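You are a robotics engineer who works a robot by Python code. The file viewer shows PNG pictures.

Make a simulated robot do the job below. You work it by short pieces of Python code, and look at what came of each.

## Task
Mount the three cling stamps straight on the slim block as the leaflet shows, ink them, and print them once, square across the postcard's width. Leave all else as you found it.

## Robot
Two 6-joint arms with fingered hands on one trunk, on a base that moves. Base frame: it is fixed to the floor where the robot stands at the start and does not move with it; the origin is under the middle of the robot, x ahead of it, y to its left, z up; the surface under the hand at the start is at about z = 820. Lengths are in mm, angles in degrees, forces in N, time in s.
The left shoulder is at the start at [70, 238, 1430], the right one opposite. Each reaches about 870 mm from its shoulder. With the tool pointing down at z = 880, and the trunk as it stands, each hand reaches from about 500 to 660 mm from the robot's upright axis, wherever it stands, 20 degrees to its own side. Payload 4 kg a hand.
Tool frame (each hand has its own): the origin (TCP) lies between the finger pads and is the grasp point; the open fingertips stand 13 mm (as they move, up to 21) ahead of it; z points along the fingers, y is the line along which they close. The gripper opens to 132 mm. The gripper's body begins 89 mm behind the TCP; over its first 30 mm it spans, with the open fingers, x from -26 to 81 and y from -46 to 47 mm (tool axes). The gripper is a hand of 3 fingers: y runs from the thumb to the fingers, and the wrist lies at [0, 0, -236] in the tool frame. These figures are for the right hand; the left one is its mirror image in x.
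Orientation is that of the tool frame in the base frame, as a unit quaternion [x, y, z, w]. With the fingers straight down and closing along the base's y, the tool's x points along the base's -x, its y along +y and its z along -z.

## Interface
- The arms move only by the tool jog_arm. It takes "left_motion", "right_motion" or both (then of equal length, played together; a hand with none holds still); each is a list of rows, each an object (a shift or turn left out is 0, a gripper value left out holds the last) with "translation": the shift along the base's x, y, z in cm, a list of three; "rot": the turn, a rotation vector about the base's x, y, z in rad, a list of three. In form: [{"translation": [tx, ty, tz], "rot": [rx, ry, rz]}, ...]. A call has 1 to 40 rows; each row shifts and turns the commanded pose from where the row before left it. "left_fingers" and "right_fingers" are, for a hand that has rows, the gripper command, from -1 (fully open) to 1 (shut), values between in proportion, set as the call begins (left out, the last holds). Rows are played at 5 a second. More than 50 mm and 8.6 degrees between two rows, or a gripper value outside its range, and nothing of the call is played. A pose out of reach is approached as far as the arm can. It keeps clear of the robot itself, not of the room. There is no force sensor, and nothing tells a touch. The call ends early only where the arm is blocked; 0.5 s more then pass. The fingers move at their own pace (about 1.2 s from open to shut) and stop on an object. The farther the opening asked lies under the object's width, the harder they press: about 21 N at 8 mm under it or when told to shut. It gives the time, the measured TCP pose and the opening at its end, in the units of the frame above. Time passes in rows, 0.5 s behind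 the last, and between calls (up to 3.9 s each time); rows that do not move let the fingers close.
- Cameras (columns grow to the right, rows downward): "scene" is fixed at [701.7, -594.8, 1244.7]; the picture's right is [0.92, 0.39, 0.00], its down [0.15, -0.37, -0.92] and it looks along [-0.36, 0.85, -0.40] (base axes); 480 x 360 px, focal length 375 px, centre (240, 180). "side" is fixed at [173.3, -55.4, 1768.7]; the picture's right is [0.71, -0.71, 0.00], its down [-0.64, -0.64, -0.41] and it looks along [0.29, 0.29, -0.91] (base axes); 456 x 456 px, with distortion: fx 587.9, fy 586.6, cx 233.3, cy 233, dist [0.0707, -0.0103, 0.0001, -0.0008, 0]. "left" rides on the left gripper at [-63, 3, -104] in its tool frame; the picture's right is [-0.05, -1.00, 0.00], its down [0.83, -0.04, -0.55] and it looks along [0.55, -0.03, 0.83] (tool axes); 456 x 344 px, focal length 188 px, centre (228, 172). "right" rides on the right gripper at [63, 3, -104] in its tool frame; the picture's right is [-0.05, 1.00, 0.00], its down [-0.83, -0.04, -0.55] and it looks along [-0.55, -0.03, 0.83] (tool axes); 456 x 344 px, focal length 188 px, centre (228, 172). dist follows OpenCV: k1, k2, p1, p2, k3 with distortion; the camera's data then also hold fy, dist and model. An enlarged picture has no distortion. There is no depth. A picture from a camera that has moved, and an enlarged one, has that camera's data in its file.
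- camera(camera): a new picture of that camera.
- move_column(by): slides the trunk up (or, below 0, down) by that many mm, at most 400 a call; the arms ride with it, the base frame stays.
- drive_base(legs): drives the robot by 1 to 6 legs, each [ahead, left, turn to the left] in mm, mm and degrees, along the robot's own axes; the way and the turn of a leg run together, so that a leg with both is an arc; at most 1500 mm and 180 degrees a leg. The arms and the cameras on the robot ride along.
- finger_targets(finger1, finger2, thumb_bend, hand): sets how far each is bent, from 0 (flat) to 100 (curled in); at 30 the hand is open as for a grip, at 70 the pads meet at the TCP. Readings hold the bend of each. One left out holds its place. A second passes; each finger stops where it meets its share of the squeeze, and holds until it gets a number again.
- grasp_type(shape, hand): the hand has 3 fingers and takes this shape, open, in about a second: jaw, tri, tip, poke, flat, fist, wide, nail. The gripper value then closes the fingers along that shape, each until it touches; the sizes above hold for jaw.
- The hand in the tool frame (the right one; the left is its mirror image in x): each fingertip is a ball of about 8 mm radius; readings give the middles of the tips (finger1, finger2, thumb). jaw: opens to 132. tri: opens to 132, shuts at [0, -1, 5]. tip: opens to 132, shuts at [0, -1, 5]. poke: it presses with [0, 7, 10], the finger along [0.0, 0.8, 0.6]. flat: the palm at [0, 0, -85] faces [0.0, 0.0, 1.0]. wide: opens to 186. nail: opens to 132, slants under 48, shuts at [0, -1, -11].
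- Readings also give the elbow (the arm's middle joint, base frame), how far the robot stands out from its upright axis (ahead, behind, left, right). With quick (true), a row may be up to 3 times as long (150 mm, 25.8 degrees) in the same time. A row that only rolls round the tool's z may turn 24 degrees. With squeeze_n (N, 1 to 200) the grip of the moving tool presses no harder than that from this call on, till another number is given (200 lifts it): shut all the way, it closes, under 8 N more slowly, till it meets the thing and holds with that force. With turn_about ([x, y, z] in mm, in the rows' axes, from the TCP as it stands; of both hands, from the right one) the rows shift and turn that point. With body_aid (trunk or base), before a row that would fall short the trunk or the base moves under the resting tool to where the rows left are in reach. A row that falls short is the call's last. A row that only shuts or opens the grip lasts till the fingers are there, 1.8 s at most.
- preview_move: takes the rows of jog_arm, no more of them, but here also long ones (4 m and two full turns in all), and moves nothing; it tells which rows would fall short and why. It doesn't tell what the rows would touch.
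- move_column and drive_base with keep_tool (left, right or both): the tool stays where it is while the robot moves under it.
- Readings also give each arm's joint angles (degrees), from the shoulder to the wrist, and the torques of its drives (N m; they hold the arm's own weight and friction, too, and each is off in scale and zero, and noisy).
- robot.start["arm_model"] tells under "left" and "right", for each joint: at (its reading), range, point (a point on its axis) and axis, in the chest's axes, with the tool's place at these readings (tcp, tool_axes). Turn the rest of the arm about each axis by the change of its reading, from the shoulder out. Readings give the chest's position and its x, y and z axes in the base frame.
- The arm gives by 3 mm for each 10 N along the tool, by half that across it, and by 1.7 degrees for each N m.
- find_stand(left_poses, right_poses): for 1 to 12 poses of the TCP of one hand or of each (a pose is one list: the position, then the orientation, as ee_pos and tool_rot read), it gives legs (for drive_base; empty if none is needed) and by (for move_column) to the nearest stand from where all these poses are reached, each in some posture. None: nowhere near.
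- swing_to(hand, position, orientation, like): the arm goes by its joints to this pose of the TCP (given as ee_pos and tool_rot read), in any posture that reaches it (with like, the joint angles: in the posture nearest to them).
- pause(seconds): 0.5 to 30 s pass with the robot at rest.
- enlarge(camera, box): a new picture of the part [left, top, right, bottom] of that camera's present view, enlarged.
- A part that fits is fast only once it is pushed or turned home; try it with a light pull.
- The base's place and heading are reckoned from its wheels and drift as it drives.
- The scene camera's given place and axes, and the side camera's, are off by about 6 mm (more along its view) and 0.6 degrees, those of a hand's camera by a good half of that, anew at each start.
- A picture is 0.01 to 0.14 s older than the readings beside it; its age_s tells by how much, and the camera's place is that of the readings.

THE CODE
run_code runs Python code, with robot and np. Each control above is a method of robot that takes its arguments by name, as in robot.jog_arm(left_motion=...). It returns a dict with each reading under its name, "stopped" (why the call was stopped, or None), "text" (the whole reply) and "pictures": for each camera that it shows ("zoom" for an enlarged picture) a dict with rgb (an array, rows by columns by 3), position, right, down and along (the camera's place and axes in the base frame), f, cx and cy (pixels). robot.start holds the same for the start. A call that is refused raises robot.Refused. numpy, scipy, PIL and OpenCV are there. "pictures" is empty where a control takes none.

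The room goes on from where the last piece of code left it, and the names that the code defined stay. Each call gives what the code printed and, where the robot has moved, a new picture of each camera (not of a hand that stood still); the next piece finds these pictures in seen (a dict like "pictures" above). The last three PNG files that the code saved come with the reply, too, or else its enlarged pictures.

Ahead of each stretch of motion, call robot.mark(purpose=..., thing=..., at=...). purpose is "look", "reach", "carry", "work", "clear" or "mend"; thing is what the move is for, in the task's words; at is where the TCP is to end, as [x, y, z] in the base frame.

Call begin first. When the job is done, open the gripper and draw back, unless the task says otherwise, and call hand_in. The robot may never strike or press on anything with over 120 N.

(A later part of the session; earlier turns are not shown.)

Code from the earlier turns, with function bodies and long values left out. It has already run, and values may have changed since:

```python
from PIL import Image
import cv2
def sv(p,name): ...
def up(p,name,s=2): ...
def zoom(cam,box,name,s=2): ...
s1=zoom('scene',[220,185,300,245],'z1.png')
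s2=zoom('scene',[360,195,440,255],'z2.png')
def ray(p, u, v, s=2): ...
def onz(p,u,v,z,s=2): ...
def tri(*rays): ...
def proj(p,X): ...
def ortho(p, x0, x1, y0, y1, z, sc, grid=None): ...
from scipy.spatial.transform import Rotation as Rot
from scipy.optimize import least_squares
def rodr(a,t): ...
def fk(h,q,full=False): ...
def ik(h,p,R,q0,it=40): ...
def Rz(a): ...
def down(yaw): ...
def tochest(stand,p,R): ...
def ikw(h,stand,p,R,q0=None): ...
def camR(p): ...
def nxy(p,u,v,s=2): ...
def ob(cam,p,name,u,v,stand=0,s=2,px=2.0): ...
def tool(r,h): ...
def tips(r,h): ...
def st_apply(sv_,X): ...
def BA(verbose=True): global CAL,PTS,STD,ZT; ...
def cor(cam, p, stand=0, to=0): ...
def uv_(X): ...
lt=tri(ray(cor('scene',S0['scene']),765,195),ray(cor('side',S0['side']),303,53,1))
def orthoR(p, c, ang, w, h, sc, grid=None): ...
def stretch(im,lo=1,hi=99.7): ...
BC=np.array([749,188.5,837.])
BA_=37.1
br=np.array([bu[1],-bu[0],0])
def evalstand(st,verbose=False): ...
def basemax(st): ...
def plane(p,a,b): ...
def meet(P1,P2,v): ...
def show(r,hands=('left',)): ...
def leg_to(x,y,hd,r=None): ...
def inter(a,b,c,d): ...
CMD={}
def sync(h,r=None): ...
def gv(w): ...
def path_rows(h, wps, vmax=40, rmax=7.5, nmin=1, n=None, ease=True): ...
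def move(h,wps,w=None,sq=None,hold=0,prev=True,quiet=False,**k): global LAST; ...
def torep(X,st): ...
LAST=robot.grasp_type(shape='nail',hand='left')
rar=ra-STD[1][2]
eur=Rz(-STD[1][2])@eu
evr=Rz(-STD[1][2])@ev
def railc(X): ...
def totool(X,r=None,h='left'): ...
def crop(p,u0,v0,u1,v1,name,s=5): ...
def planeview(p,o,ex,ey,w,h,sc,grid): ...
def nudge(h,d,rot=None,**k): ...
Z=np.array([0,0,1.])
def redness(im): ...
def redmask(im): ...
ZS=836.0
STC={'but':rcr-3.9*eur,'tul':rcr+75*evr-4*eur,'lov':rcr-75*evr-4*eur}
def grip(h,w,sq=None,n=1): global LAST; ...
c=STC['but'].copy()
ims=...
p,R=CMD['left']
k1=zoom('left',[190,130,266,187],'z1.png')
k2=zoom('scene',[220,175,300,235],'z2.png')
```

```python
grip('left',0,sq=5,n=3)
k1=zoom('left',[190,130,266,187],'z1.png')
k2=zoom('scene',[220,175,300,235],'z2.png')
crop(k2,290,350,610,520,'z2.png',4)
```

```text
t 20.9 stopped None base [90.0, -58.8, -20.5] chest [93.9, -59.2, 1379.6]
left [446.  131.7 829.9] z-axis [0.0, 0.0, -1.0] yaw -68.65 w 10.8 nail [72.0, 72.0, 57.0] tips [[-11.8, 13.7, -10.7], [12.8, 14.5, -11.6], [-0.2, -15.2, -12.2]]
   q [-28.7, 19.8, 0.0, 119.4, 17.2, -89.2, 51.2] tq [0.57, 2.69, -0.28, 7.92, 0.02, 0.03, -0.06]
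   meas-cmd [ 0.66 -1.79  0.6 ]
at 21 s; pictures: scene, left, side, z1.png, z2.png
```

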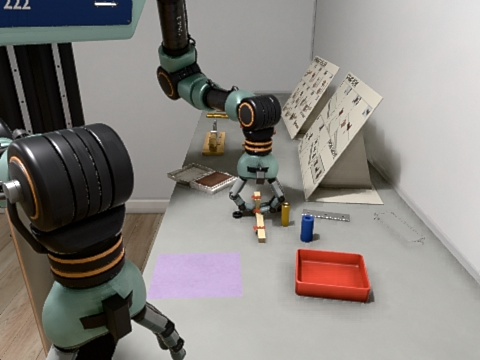

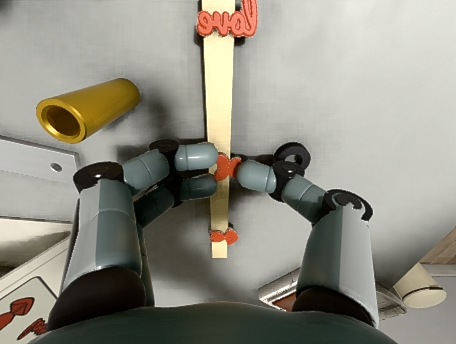

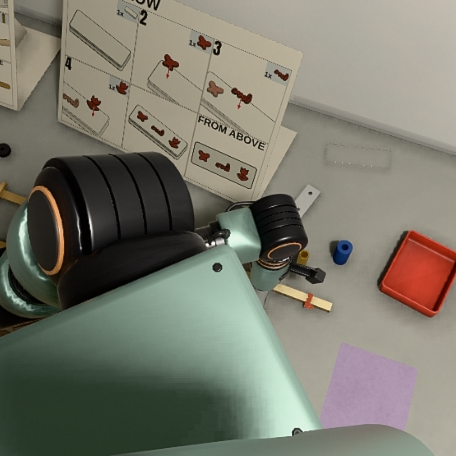

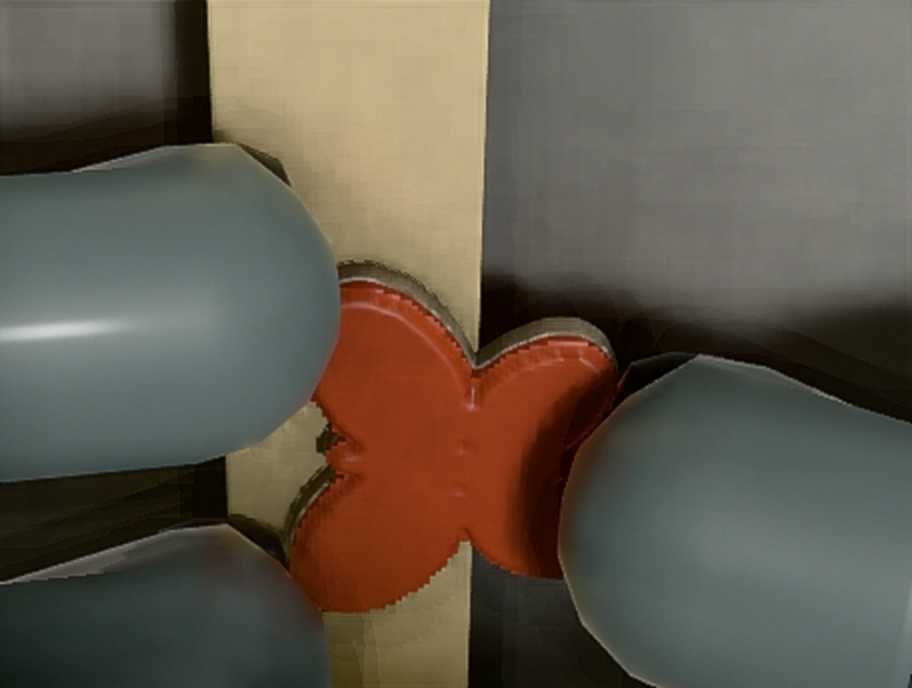

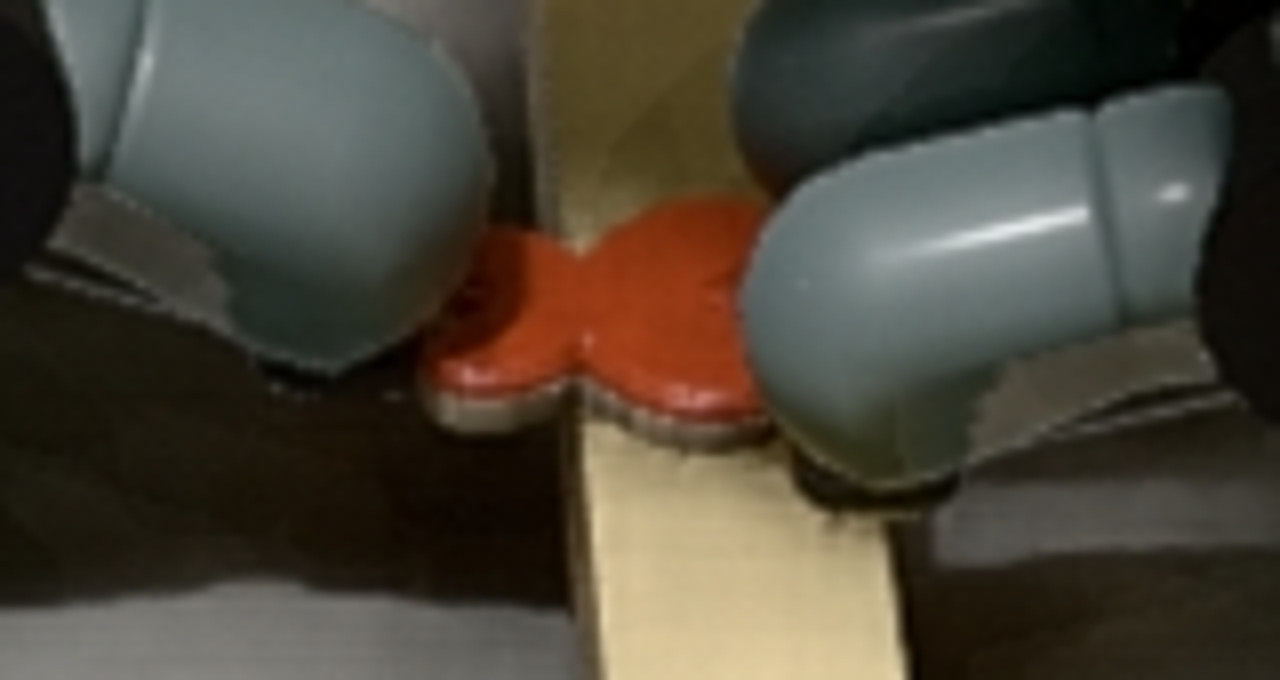

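```python
robot.mark(purpose='carry',thing='butterfly stamp',at=[446,132,838])
nudge('left',8*Z,vmax=3)
k1=zoom('left',[190,130,266,187],'z1.png')
k2=zoom('scene',[220,175,300,235],'z2.png')
crop(k2,290,320,610,490,'z2.png',4)
```

```text
t 22.1 stopped None base [90.0, -58.8, -20.5] chest [94.0, -59.2, 1379.6]
left [444.1 132.1 837.2] z-axis [0.0011, 0.0017, -1.0] yaw -68.65 w 10.8 nail [72.0, 72.0, 57.0] tips [[-11.8, 13.7, -10.7], [12.8, 14.5, -11.6], [-0.2, -15.2, -12.2]]
   q [-29.3, 20.7, 0.0, 121.0, 17.9, -90.1, 52.2] tq [0.36, 3.59, -0.35, 8.25, 0.09, 0.06, 0.0]
   meas-cmd [-1.24 -1.39 -0.1 ] [ 0.09 -0.06 -0.24] rows 5
at 22 s; pictures: scene, left, side, z1.png, z2.png
```

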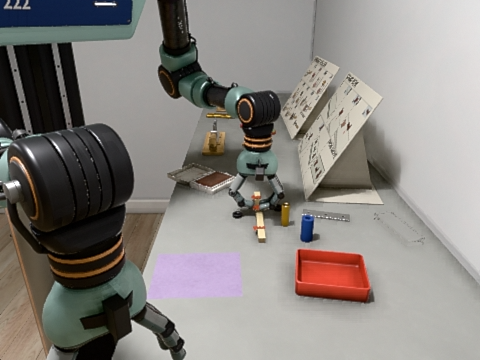

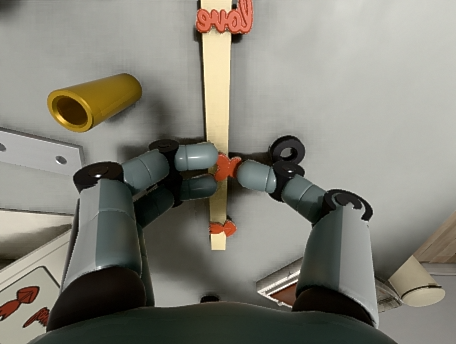

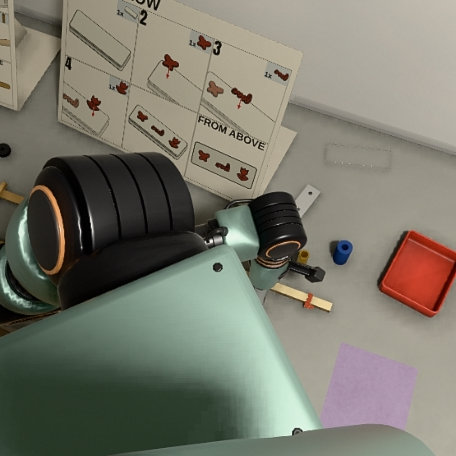

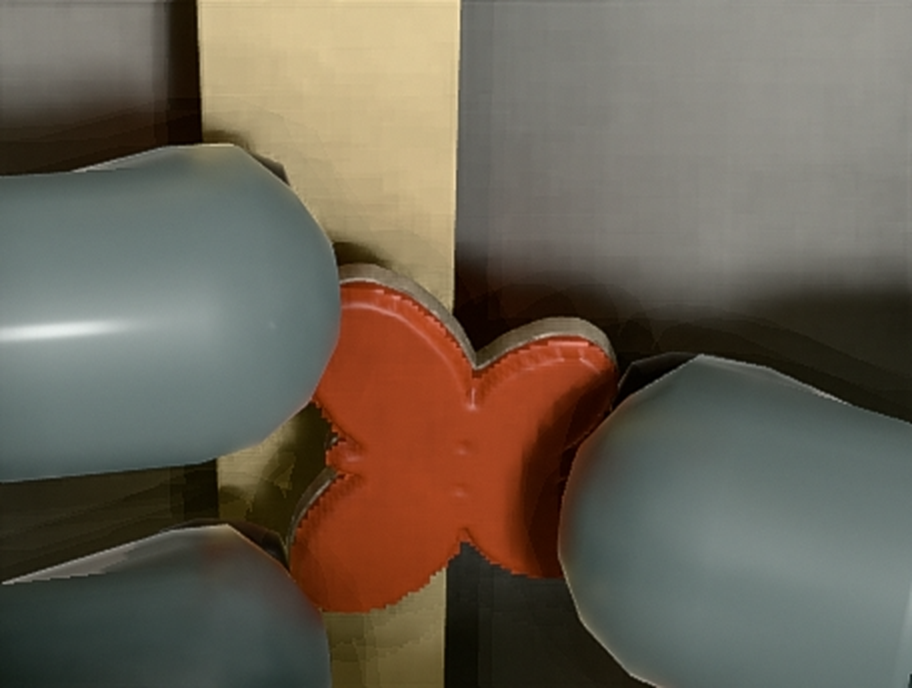

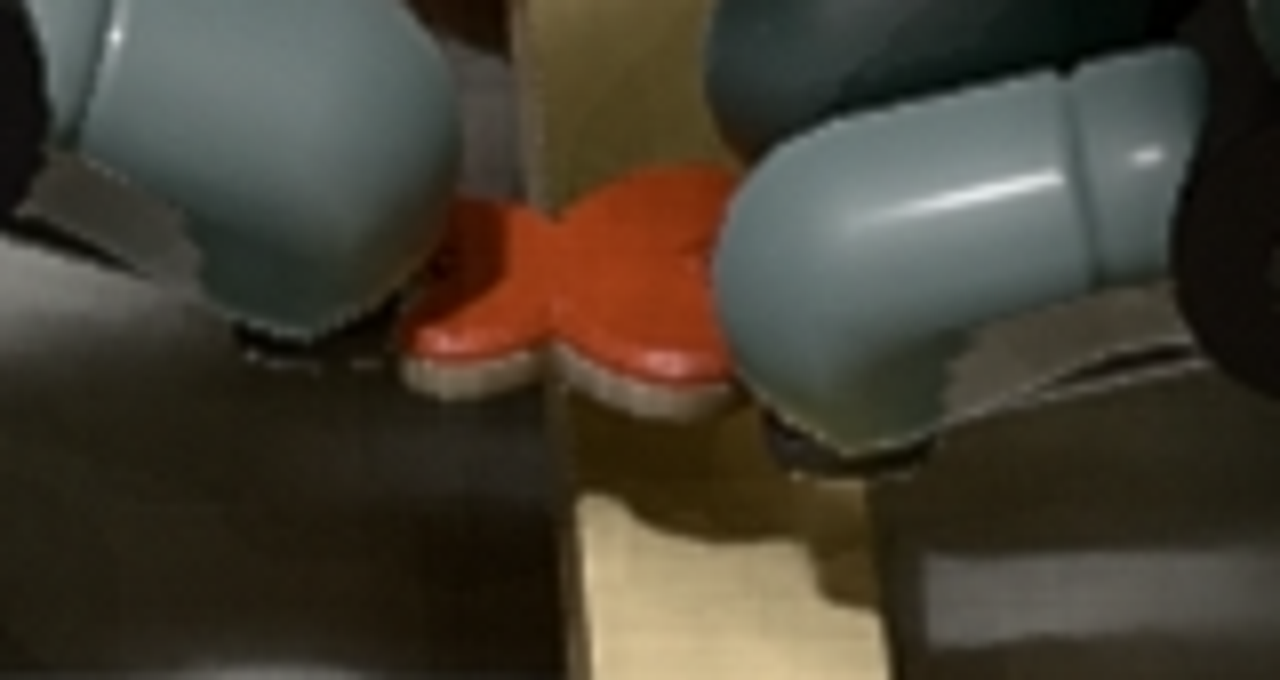

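```python
def handcam(h,p,r=None):
    # corrected hand camera in the tool frame (constant)
    r=r or LAST; pT,RT=tool(r,h); c=CAL[h]; R=camR(p); pos=np.array(p['position'],float)+R@c[:3]; R=R@Rot.from_rotvec(np.radians(c[3:])).as_matrix()
    q=dict(p); Rt=RT.T@R; q.update(position=RT.T@(pos-pT),right=Rt[:,0],down=Rt[:,1],along=Rt[:,2]); return q
hc=handcam('left',k1); print(hc['position'],hc['right'],hc['along'])
def toolview(hc,z,w=40,h=40,sc=15,grid=5,c=(0,0)):
    # as seen from above with tool +y up, tool +x left
    return planeview(hc,np.array([c[0],c[1],z]),np.array([-1.,0,0]),np.array([0,1.,0]),w,h,sc,grid)
Image.fromarray(toolview(hc,-6.5)).save('z1.png')
w1_=zoom('side',[200,170,330,300],'z2.png')
w2_=zoom('scene',[150,50,310,170],'z3.png')
STA=(90,-58.8,-20.5,1379.6)
def armpts(h,st,q):
    p,R,P,A=fk(h,q,True); Rb=Rz(st[2]); return (P+np.array([5.3,0,0]))@Rb.T+np.array([st[0],st[1],st[3]]),A@Rb.T
LT=torep(lt[0],1); LB=torep(PTS['leaf'],1)
def segd(X,a,b):
    t=np.clip((X-a)@(b-a)/((b-a)@(b-a)),0,1); return np.linalg.norm(X-a-t*(b-a))
BCr=torep(BC,1)
for off in (-39,0,39):
  for z in (833,860,885):
    P_=BCr+off*br; P_[2]=z
    q,e,mg=ikw('left',STA,P_,down(-53),[20,25,0,60,20,-85,40]); P,A=armpts('left',STA,q)
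    print(off,z,q,'elbow',uv_(P[2]),'wrist',uv_(P[4]),'d',round(segd(LT,P[3],P[4]),1),'rel wrist: along axis',round((LT-P[4])@A[4],1),'along forearm',round((LT-P[4])@A[3],1))
P,A=armpts('left',STA,LAST['left_joint angles']); print(P,LAST['left_elbow'])
```

```text
[ -65.72    2.21 -109.67] [-0.05 -1.   -0.  ] [ 0.56 -0.03  0.83]
-39 833 [ 20.89  28.85   0.    59.57  26.95 -83.98  43.28] elbow [ 475.35   57.52 1128.91] wrist [ 753.42  -82.2  1069.3 ] d 70.8 rel wrist: along axis -70.1 along forearm 60.2
-39 860 [ 19.83  30.62   0.    65.34  28.64 -88.43  45.22] elbow [ 476.67   68.16 1131.21] wrist [ 753.39  -82.17 1096.32] d 69.1 rel wrist: along axis -68.0 along forearm 60.8
-39 885 [ 19.37  32.29   0.    69.88  30.28 -92.24  46.9 ] elbow [ 479.47   76.43 1134.81] wrist [ 753.43  -82.2  1121.3 ] d 73.9 rel wrist: along axis -66.2 along forearm 64.4
0 833 [ 27.9   24.48   0.    51.87  21.66 -82.74  42.55] elbow [ 485.68   17.68 1136.79] wrist [ 762.96 -120.01 1069.31] d 99.7 rel wrist: along axis -99.5 along forearm 85.7
0 860 [ 26.63  25.87   0.    58.31  22.98 -87.76  44.24] elbow [ 485.47   27.6  1136.18] wrist [ 762.99 -120.01 1096.3 ] d 97.9 rel wrist: along axis -97.0 along forearm 86.7
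0 885 [ 26.05  27.16   0.    63.28  24.23 -92.01  45.65] elbow [ 487.11   34.97 1137.53] wrist [ 762.99 -120.01 1121.3 ] d 100.1 rel wrist: along axis -94.8 along forearm 90.7
39 833 [ 36.01  20.49   0.    41.04  16.74 -79.42  41.91] elbow [ 498.93  -23.21 1155.38] wrist [ 772.55 -157.82 1069.3 ] d 129.4 rel wrist: along axis -129.4 along forearm 110.5
39 860 [ 33.99  21.59   0.    49.05  17.82 -85.35  43.49] elbow [ 496.14  -12.64 1150.27] wrist [ 772.56 -157.82 1096.3 ] d 127.8 rel wrist: along axis -126.3 along forearm 111.6
39 885 [ 33.05  22.6    0.    54.84  18.79 -90.13  44.71] elbow [ 496.12   -5.45 1148.93] wrist [ 772.56 -157.82 1121.3 ] d 128.8 rel wrist: along axis -123.9 along forearm 115.6
[[ 216.44   72.64 1380.2 ]
 [ 240.92  138.01 1380.29]
 [ 168.12  286.31 1103.91]
 [ 259.54  242.22 1075.75]
 [ 443.34  131.77 1076.26]
 [ 443.45  131.79 1021.26]] [164.9, 287.6, 1102.8]
at 22 s; pictures: z1.png, z2.png, z3.png
```

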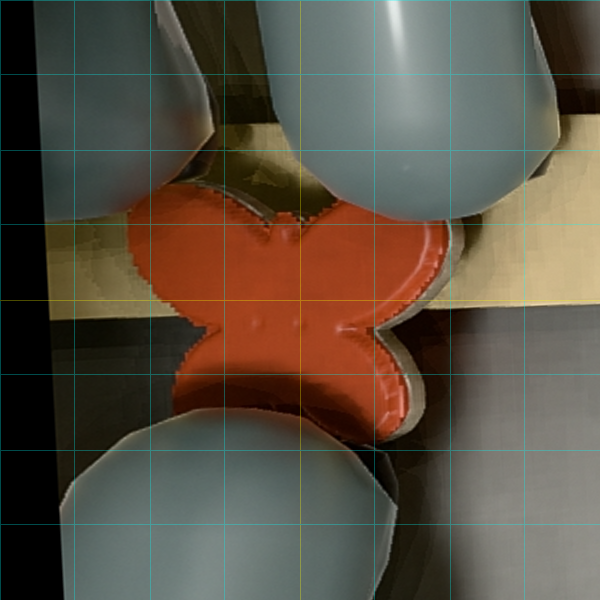

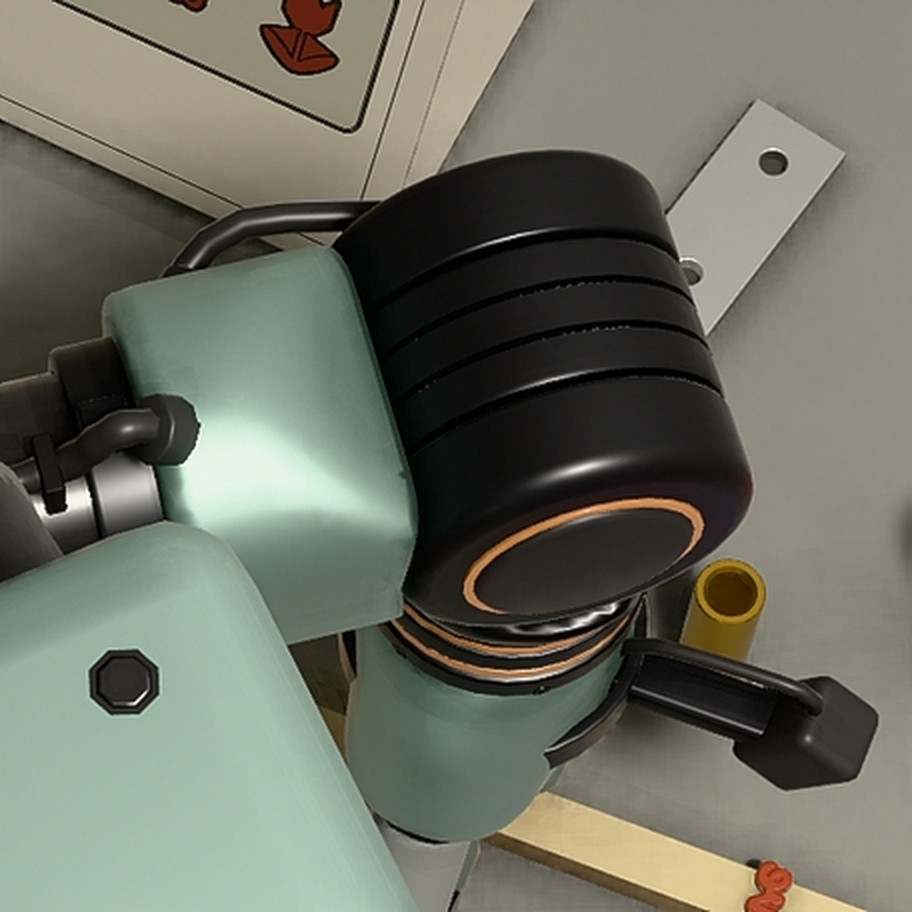

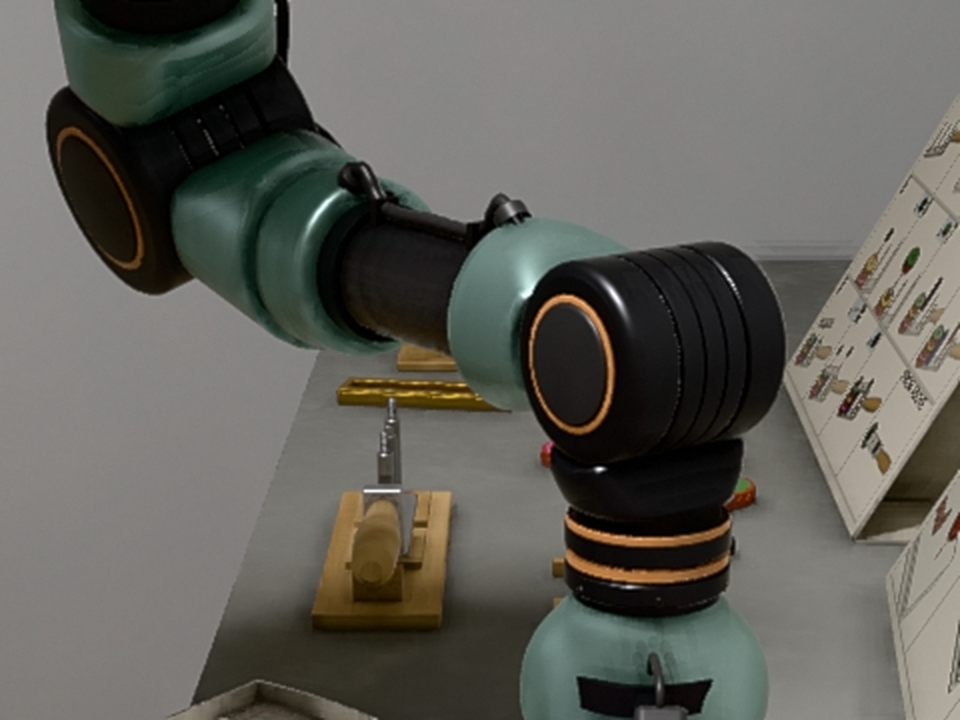

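```python
bar=BA_-STD[1][2]; bur=Rz(bar)@np.array([1.,0,0]); brr=np.array([bur[1],-bur[0],0])
YP=bar-90; Rp=down(YP)
Pp=BCr-39.2*brr-Rp@np.array([0.9,-1.0,0]); Pp[2]=850
robot.mark(purpose='carry',thing='butterfly stamp',at=[float(x) for x in Pp])
p,R=CMD['left']
move('left',[(p+[6,4,36],R),([520,158,888],down(-64)),([690,207,880],down(-55)),(Pp,Rp)],vmax=24)
m1=zoom('left',[130,0,330,200],'z1.png')
m2=zoom('scene',[350,185,430,245],'z2.png')
```

```text
t 26.0 stopped None base [90.0, -58.8, -20.5] chest [97.2, -61.6, 1378.7]
left [727.2 215.8 850.8] z-axis [0.0009, 0.0018, -1.0] yaw -53.49 w 11.3 nail [72.0, 72.0, 57.0] tips [[-12.1, 14.1, -10.6], [11.2, 13.1, -9.8], [-0.2, -15.2, -12.2]]
   q [19.8, 29.9, 0.0, 64.8, 27.9, -87.5, 44.4] tq [13.76, 7.01, -0.35, 7.71, -0.05, 0.08, 0.02]
   meas-cmd [-0.2  -1.72  0.8 ] [ 0.1  -0.05 -0.45] rows 17
at 26 s; pictures: scene, left, side, z1.png, z2.png
```

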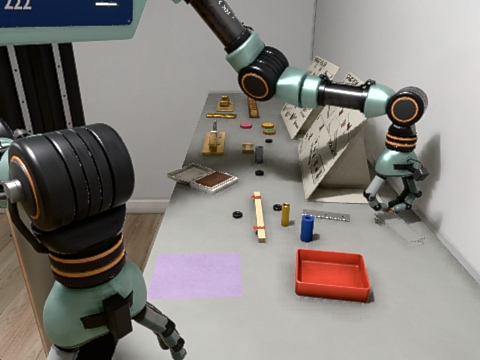

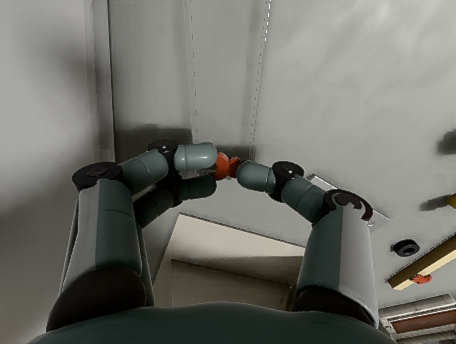

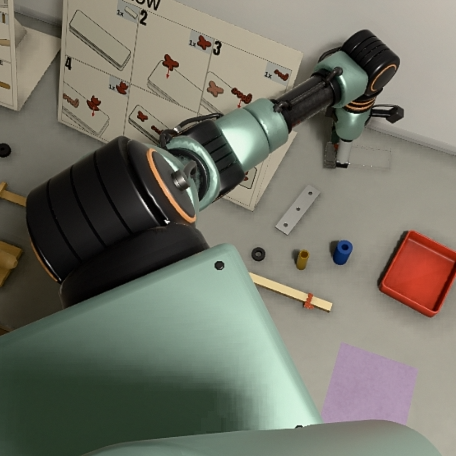

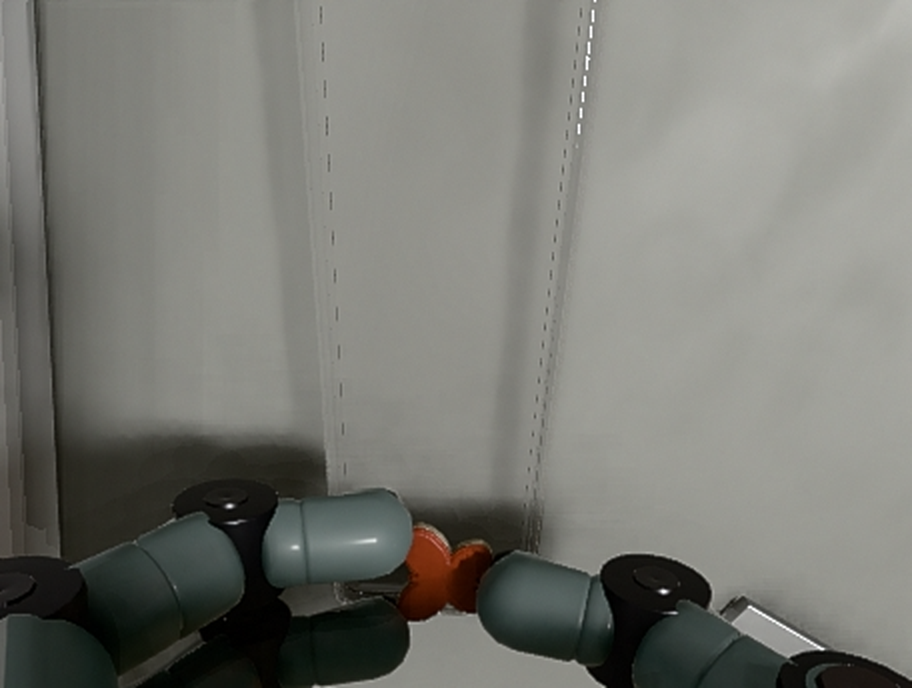

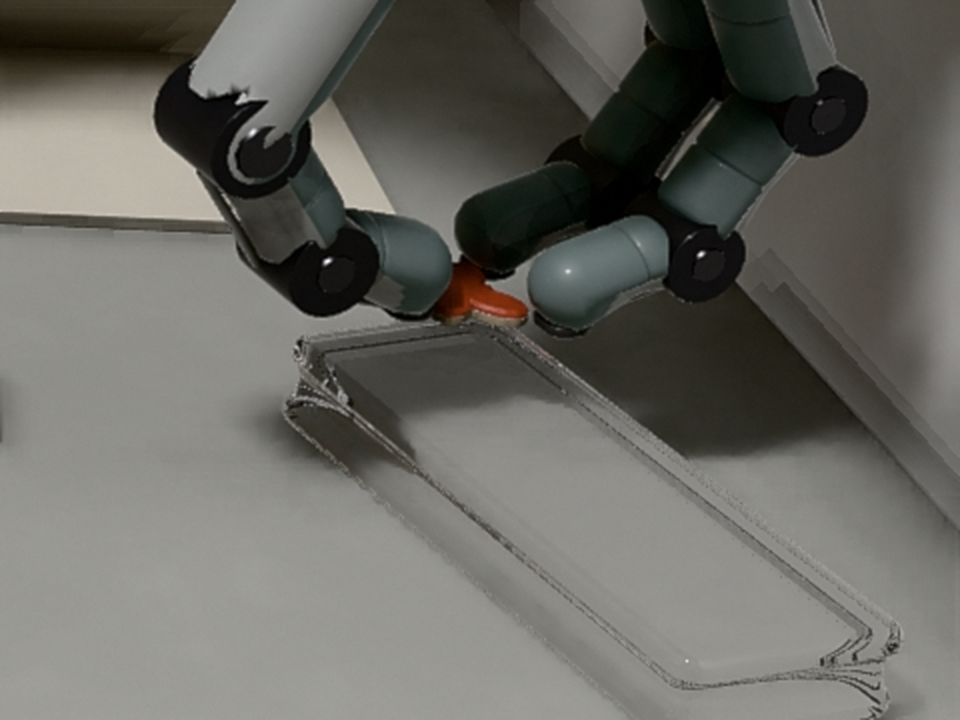

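```python
m3=zoom('side',[318,120,394,196],'z3.png')
m4=zoom('left',[180,0,280,75],'z1.png'); m5=zoom('left',[178,115,278,190],'z2.png')
R_m=LAST
for p,n in ((m4,'z1.png'),(m5,'z2.png')):
    im=p['rgb'].astype(float); g=im.mean(2); hp=g-cv2.GaussianBlur(g,(0,0),8)
    Image.fromarray(np.clip(im*0.6+50+hp[...,None]*7,0,255).astype(np.uint8)).resize((912,688),Image.BICUBIC).save(n)
```

```text
at 26 s; pictures: z3.png, z1.png, z2.png
```

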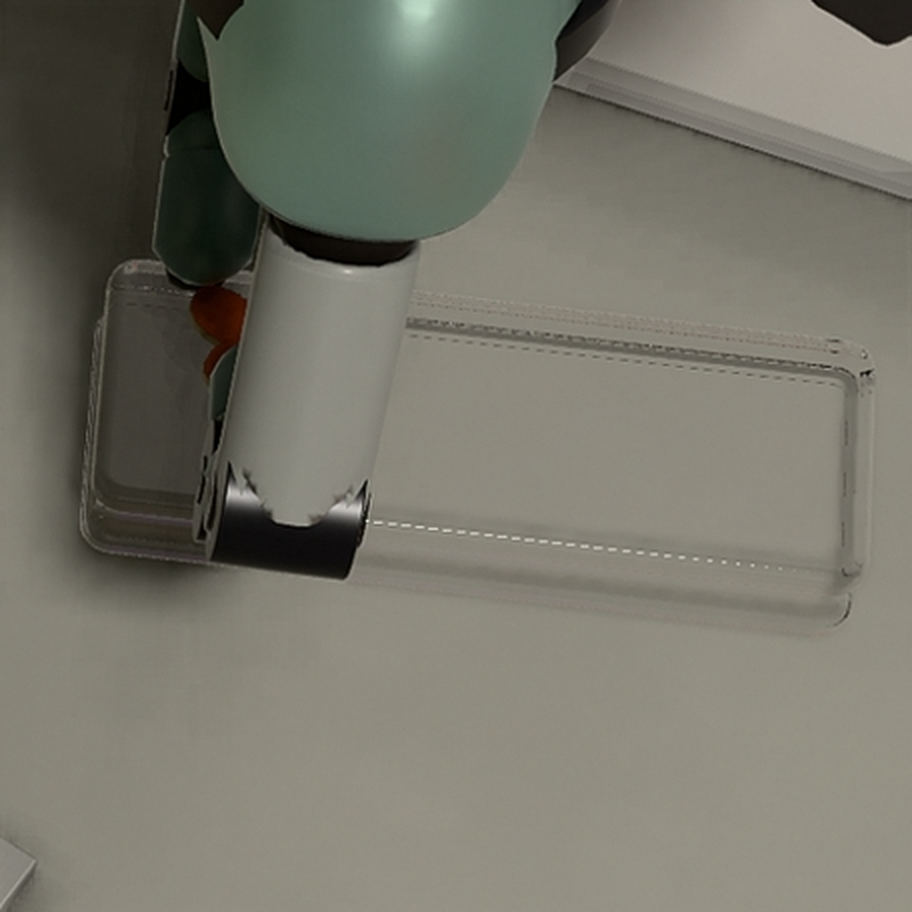

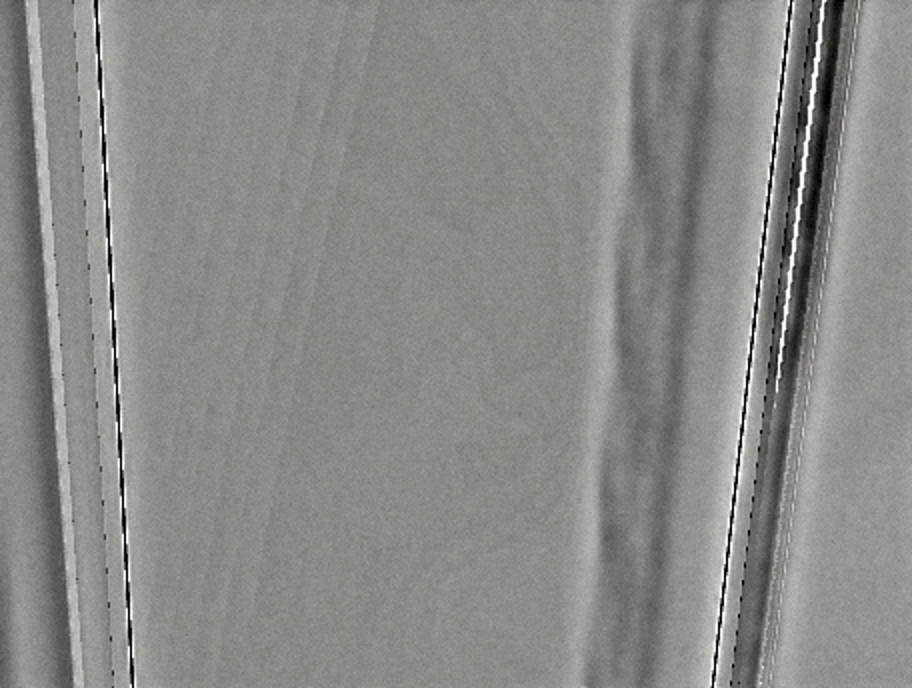

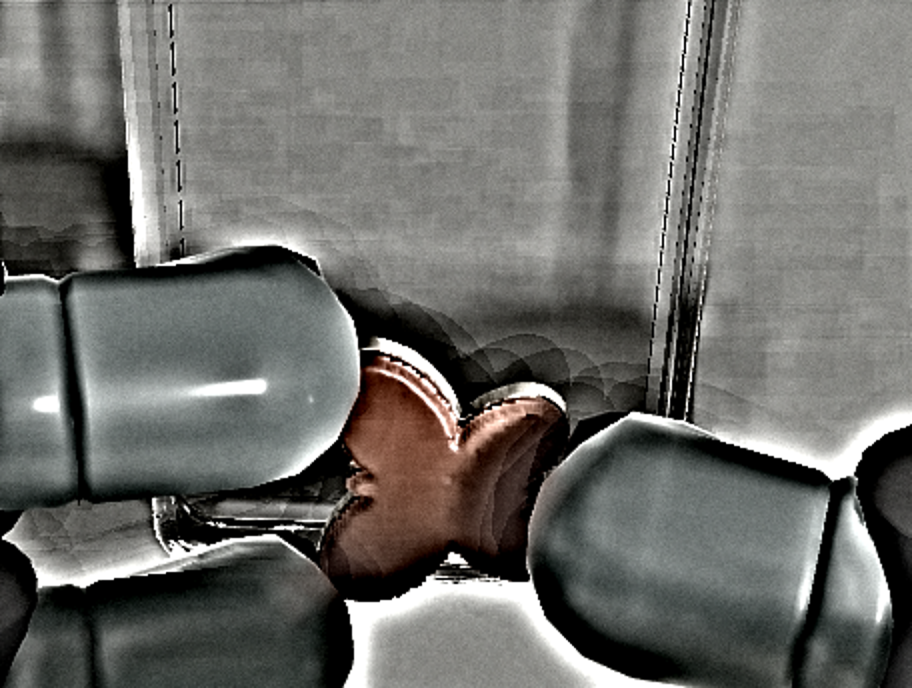

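```python
BOBS=[]
def bo(cam,edge,pts,w=1):
    for u,v in pts: BOBS.append((ray(cam,u,v),edge,w))
c4=cor('left',m4,1,1); c5=cor('left',m5,1,1); c3_=cor('side',m3,0,1); cs=cor('scene',s2,0,1)
bo(c4,'far_t',[(26,0),(72,688)],0.6); bo(c4,'near_t',[(862,0),(773,688)],0.6)
bo(c5,'far_t',[(120,0),(135,260)],0.6); bo(c5,'near_t',[(742,0),(693,420)],0.6); bo(c5,'left_t',[(440,584)],0.6)
bo(c3_,'far_t',[(415,291),(830,338)]); bo(c3_,'near_b',[(130,558),(820,636)]); bo(c3_,'left_b',[(80,510),(95,330)]); bo(c3_,'right_t',[(877,400),(869,570)])
bo(cs,'far_t',[(395,205),(755,483)]); bo(cs,'near_b',[(185,312),(535,619)]); bo(cs,'right_b',[(590,634),(750,603)]); bo(cs,'left_t',[(195,213),(345,192)])
def blockres(x,rf=2.0):
    cx,cy,an,L,W,zt=x; u=Rz(an)@np.array([1.,0,0]); r=np.array([u[1],-u[0],0]); out=[]
    for (o,d),e,w in BOBS:
        side,tb=e.split('_'); nrm={'far':u,'near':-u,'left':-r,'right':r}[side]; half=W/2 if side in('far','near') else L/2
        a=np.array([cx,cy,0])+nrm*(half-rf)+Z*((zt-rf) if tb=='t' else ZT+rf); ax=np.cross(nrm,Z)
        n=np.cross(ax,d); n/=np.linalg.norm(n)
        if n@(nrm+(Z if tb=='t' else -Z))<0: n=-n
        out.append(((o-a)@n-rf)*w)
    return np.array(out)
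for rf in (1.2,2,3):
    s=least_squares(blockres,[BCr[0],BCr[1],37,120,45,837],args=(rf,)); print(rf,s.x,s.cost); print(s.fun)
```

```text
1.2 [749.65 186.26  37.02 120.2   45.05 838.28] 1.371390669325981
[-0.06  0.03 -0.26 -0.17 -0.15 -0.   -0.22  0.12  0.07  0.06  0.21  0.2  -0.32 -0.12 -0.07 -0.21 -0.6   0.11 -0.31 -0.15  0.78  1.05  0.21  0.05  0.22]
2 [749.63 186.17  37.03 120.52  45.48 838.55] 1.9840349153572505
[-0.1  -0.   -0.38 -0.29 -0.18 -0.03 -0.34 -0.    0.12  0.1   0.25  0.26 -0.26 -0.14 -0.09 -0.33 -0.72  0.12 -0.29 -0.01  0.92  1.24  0.4   0.07  0.24]
3 [749.61 186.05  37.03 120.92  46.02 838.89] 3.0522070188029793
[-0.14 -0.05 -0.53 -0.44 -0.22 -0.08 -0.5  -0.15  0.18  0.15  0.29  0.33 -0.19 -0.17 -0.12 -0.48 -0.87  0.15 -0.27  0.17  1.1   1.47  0.63  0.1   0.27]
at 26 s; pictures: none, as the robot has not moved
```

```python
s=least_squares(blockres,[BCr[0],BCr[1],37,120,45,837],args=(1.2,))
BK=np.array([s.x[0],s.x[1],838.2]); bar=s.x[2]; bur=Rz(bar)@np.array([1.,0,0]); brr=np.array([bur[1],-bur[0],0])
def blk(X): d=np.array(X)-BK; return np.array([d@brr,d@bur,d[2]])
Image.fromarray(toolview(handcam('left',m5,R_m),-6.5)).save('z3.png')
pT,RT=tool(LAST,'left'); S=pT+RT@np.array([0.9,-1.0,-6.5]); print(blk(S))
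d=(BK-39.2*brr)-S; d[2]=834.3-pT[2]; print(d)
robot.mark(purpose='carry',thing='butterfly stamp',at=[float(x) for x in pT+d])
p,R=CMD['left']; R2=Rz(0.4)@R
move('left',[(p+d+3*Z,R2)],vmax=5)
m5=zoom('left',[178,115,278,190],'z1.png'); m2=zoom('scene',[350,185,430,245],'z2.png')
pT,RT=tool(LAST,'left'); S=pT+RT@np.array([0.9,-1.0,-6.5]); print(blk(S))
```

```text
[-38.    -1.14  19.1 ]
[  0.19   1.64 -16.5 ]
t 27.4 stopped None base [90.0, -58.8, -20.5] chest [97.2, -61.7, 1378.7]
left [726.7 218.5 836.5] z-axis [-0.0009, -0.0018, -1.0] yaw -52.98 w 11.3 nail [72.0, 72.0, 57.0] tips [[-12.1, 14.1, -10.6], [11.2, 13.1, -9.8], [-0.2, -15.2, -12.2]]
   q [20.4, 29.3, 0.0, 61.5, 27.3, -85.1, 43.7] tq [14.8, 7.32, -0.33, 7.1, 0.07, 0.13, -0.09]
   meas-cmd [-0.89 -0.66  0.  ] [-0.1   0.05 -0.34] rows 5
[-40.46   0.1    4.8 ]
at 27 s; pictures: scene, left, side, z3.png, z1.png, z2.png
```

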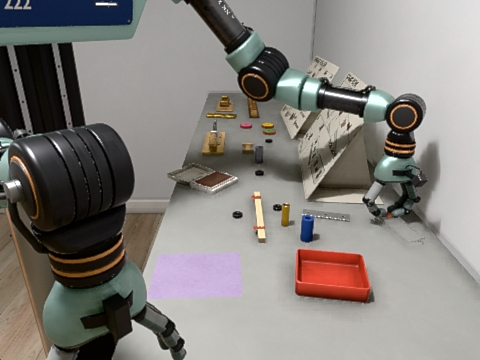

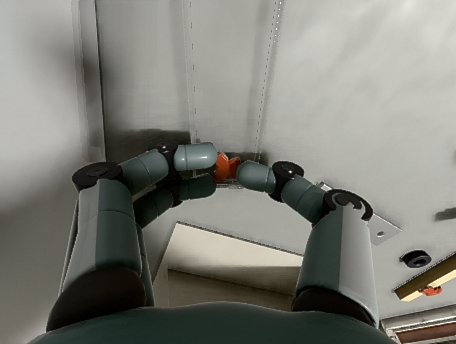

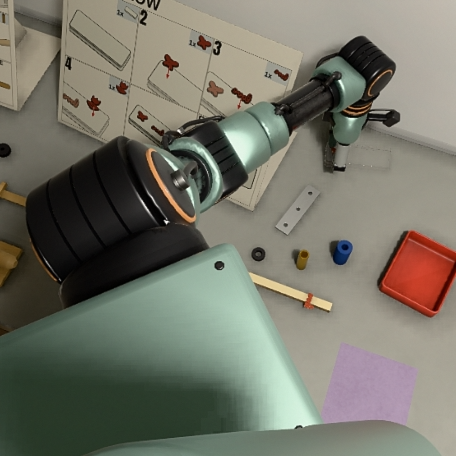

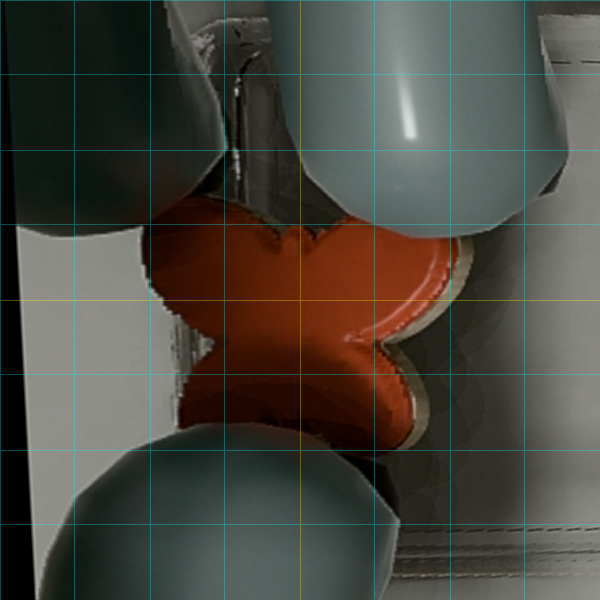

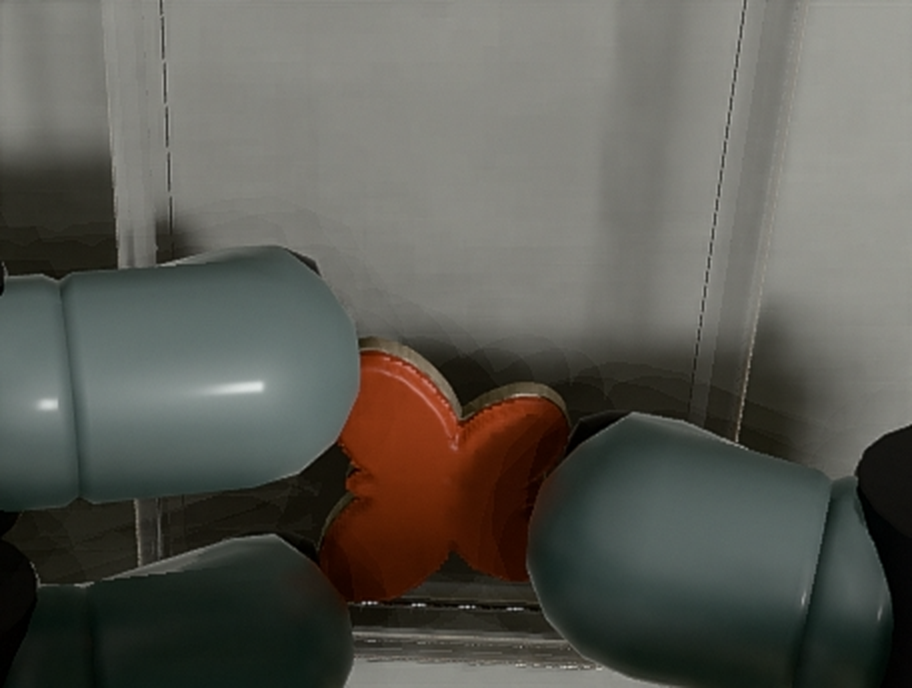

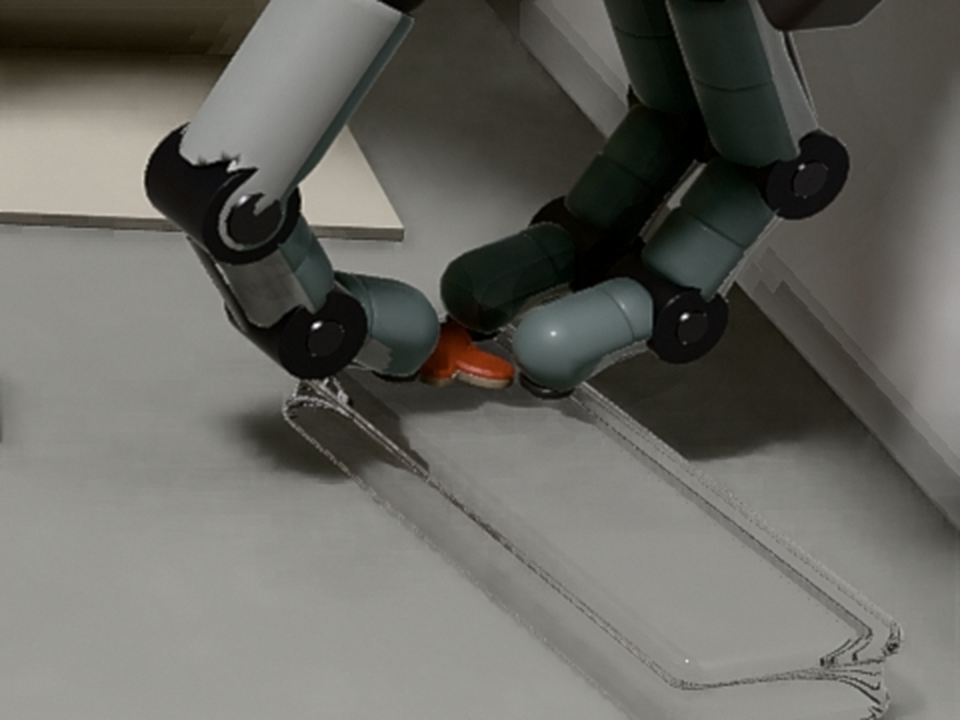

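```python
c5=cor('left',m5,1,1)
print('far',[blk(onz(c5,*a,837.2)) for a in [(103,0),(118,265),(137,570)]])
print('near',[blk(onz(c5,*a,837.2)) for a in [(809,0),(741,440)]])
print('left',[blk(onz(c5,*a,837.2)) for a in [(380,660),(580,669)]])
zt_=838.2+1.9+2.6
Image.fromarray(orthoR(c5,BK-39.2*brr+(zt_-838.2)*Z,bar,44,50,14,5)).save('z1.png')
```

```text
far [array([-8.75, 23.19, -1.  ]), array([-27.28,  23.34,  -1.  ]), array([-53.49,  23.41,  -1.  ])]
near [array([ -6.43, -21.7 ,  -1.  ]), array([-39.18, -22.09,  -1.  ])]
left [array([-61.47,   4.18,  -1.  ]), array([-61.55, -12.13,  -1.  ])]
at 27 s; pictures: z1.png
```

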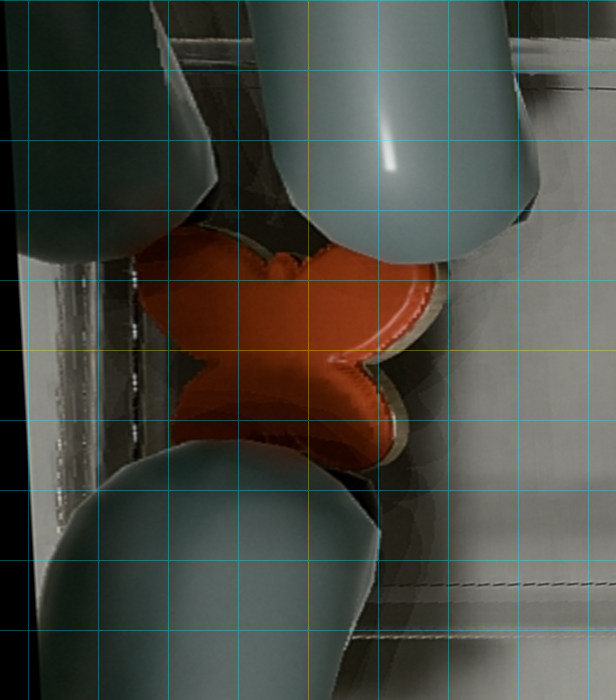

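```python
robot.mark(purpose='carry',thing='butterfly stamp',at=[727,218,834.5])
nudge('left',0.4*bur+0.3*brr-2.5*Z,vmax=1.5)
m2=zoom('scene',[350,185,430,245],'z2.png'); crop(m2,300,290,620,450,'z2.png',4)
m5=zoom('left',[178,115,278,190],'z1.png')
```

```text
t 28.1 stopped None base [90.0, -58.8, -20.5] chest [94.8, -61.4, 1379.2]
left [728.2 219.  835.8] z-axis [0.0027, 0.0009, -1.0] yaw -53.13 w 11.3 nail [72.0, 72.0, 56.0] tips [[-12.1, 14.1, -10.6], [11.2, 13.1, -9.8], [-0.2, -15.2, -12.2]]
   q [20.6, 29.2, 0.0, 61.1, 27.2, -84.8, 43.5] tq [13.9, 6.05, -0.25, 6.1, -0.04, 0.46, -0.1]
   meas-cmd [ 0.11 -0.16  1.8 ] [ 0.05 -0.15 -0.49] rows 2
at 28 s; pictures: scene, side, z2.png, z1.png
```

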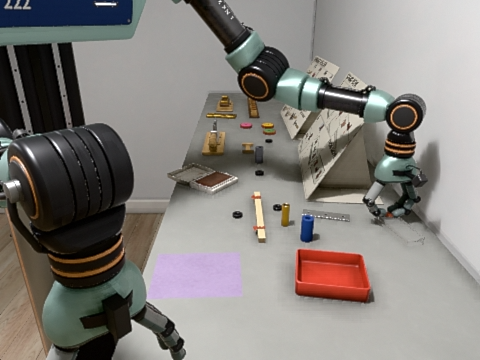

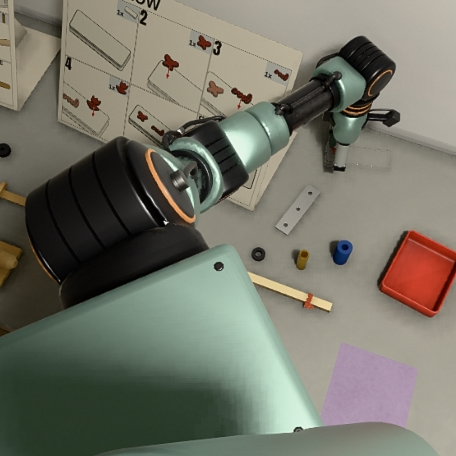

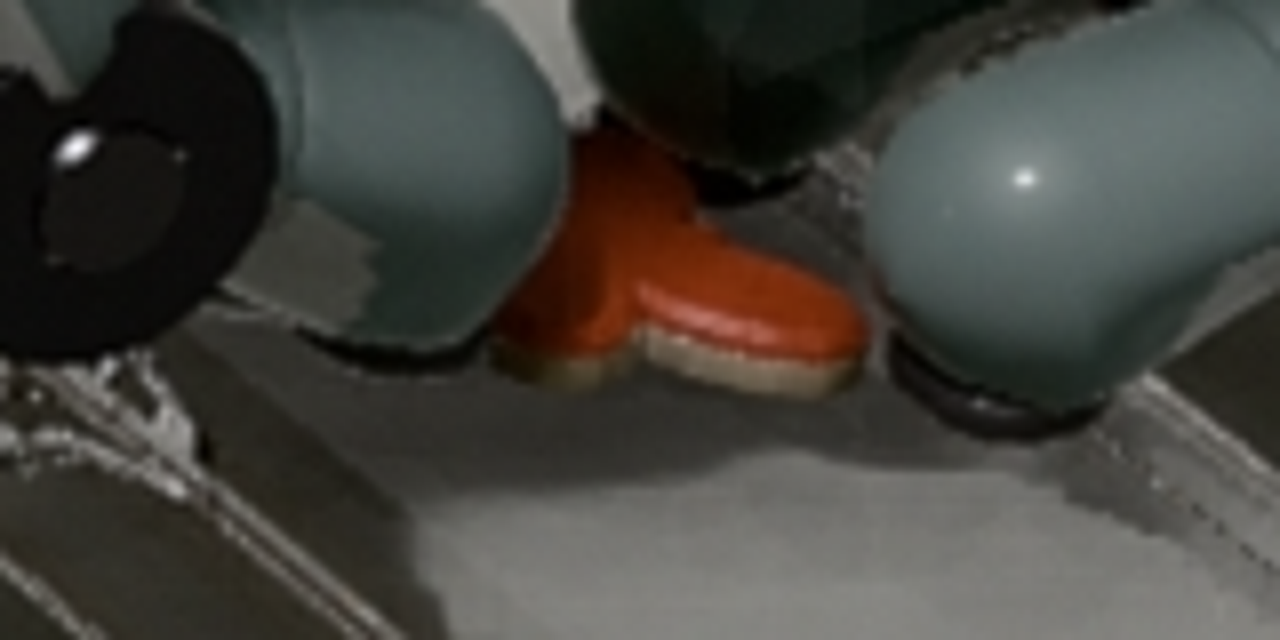

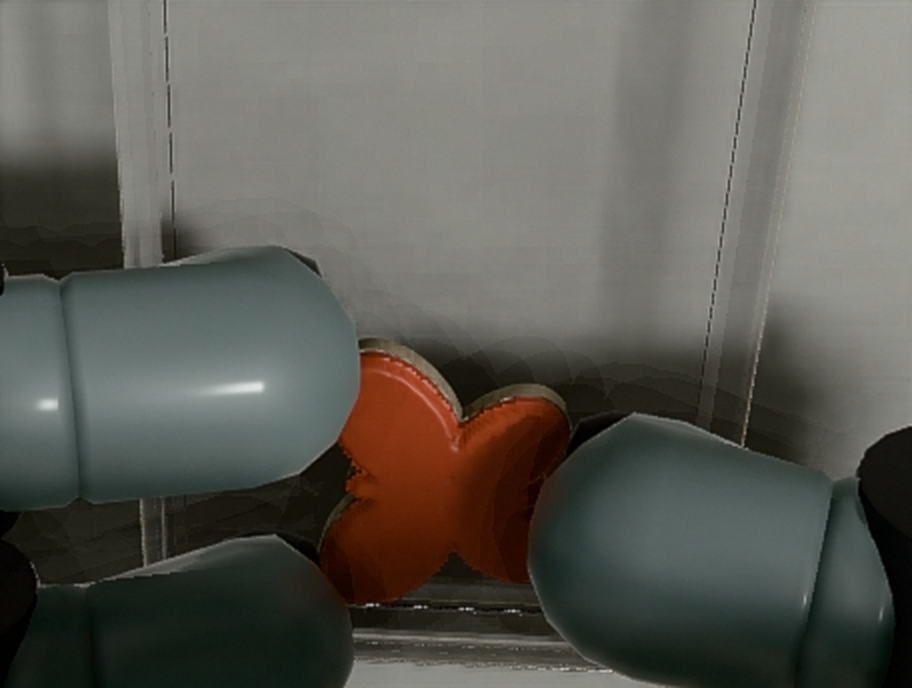

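```python
p,R=CMD['left']
robot.mark(purpose='clear',thing='butterfly stamp',at=[float(p[0]),float(p[1]),850])
rows=[{'translation':[0,0,0]},{'translation':[0,0,0.2]},{'translation':[0,0,0.6]},{'translation':[0,0,0.9]}]
LAST=robot.jog_arm(left_motion=rows,left_fingers=gv(21)); CMD['left']=(p+17*Z,R); show(LAST)
m5=zoom('left',[178,95,278,170],'z1.png'); m2=zoom('scene',[350,185,430,245],'z2.png')
Image.fromarray(orthoR(cor('left',m5,1,1),BK-39.2*brr+2.9*Z,bar,44,50,14,5)).save('z1.png')
mw=seen['left'] if False else LAST['pictures'].get('left')
```

```text
t 30.2 stopped None base [90.0, -58.8, -20.5] chest [96.6, -61.2, 1379.7]
left [728.  217.9 850.8] z-axis [0.0027, 0.0009, -1.0] yaw -53.13 w 21.0 nail [69.0, 69.0, 53.0] tips [[-12.2, 19.6, -11.1], [12.2, 17.9, -10.5], [0.1, -20.1, -12.2]]
   q [20.0, 30.2, 0.0, 64.4, 28.1, -87.4, 44.7] tq [14.89, 6.53, -0.35, 6.92, -0.05, -0.03, -0.08]
at 30 s; pictures: scene, left, side, z2.png, z1.png
```

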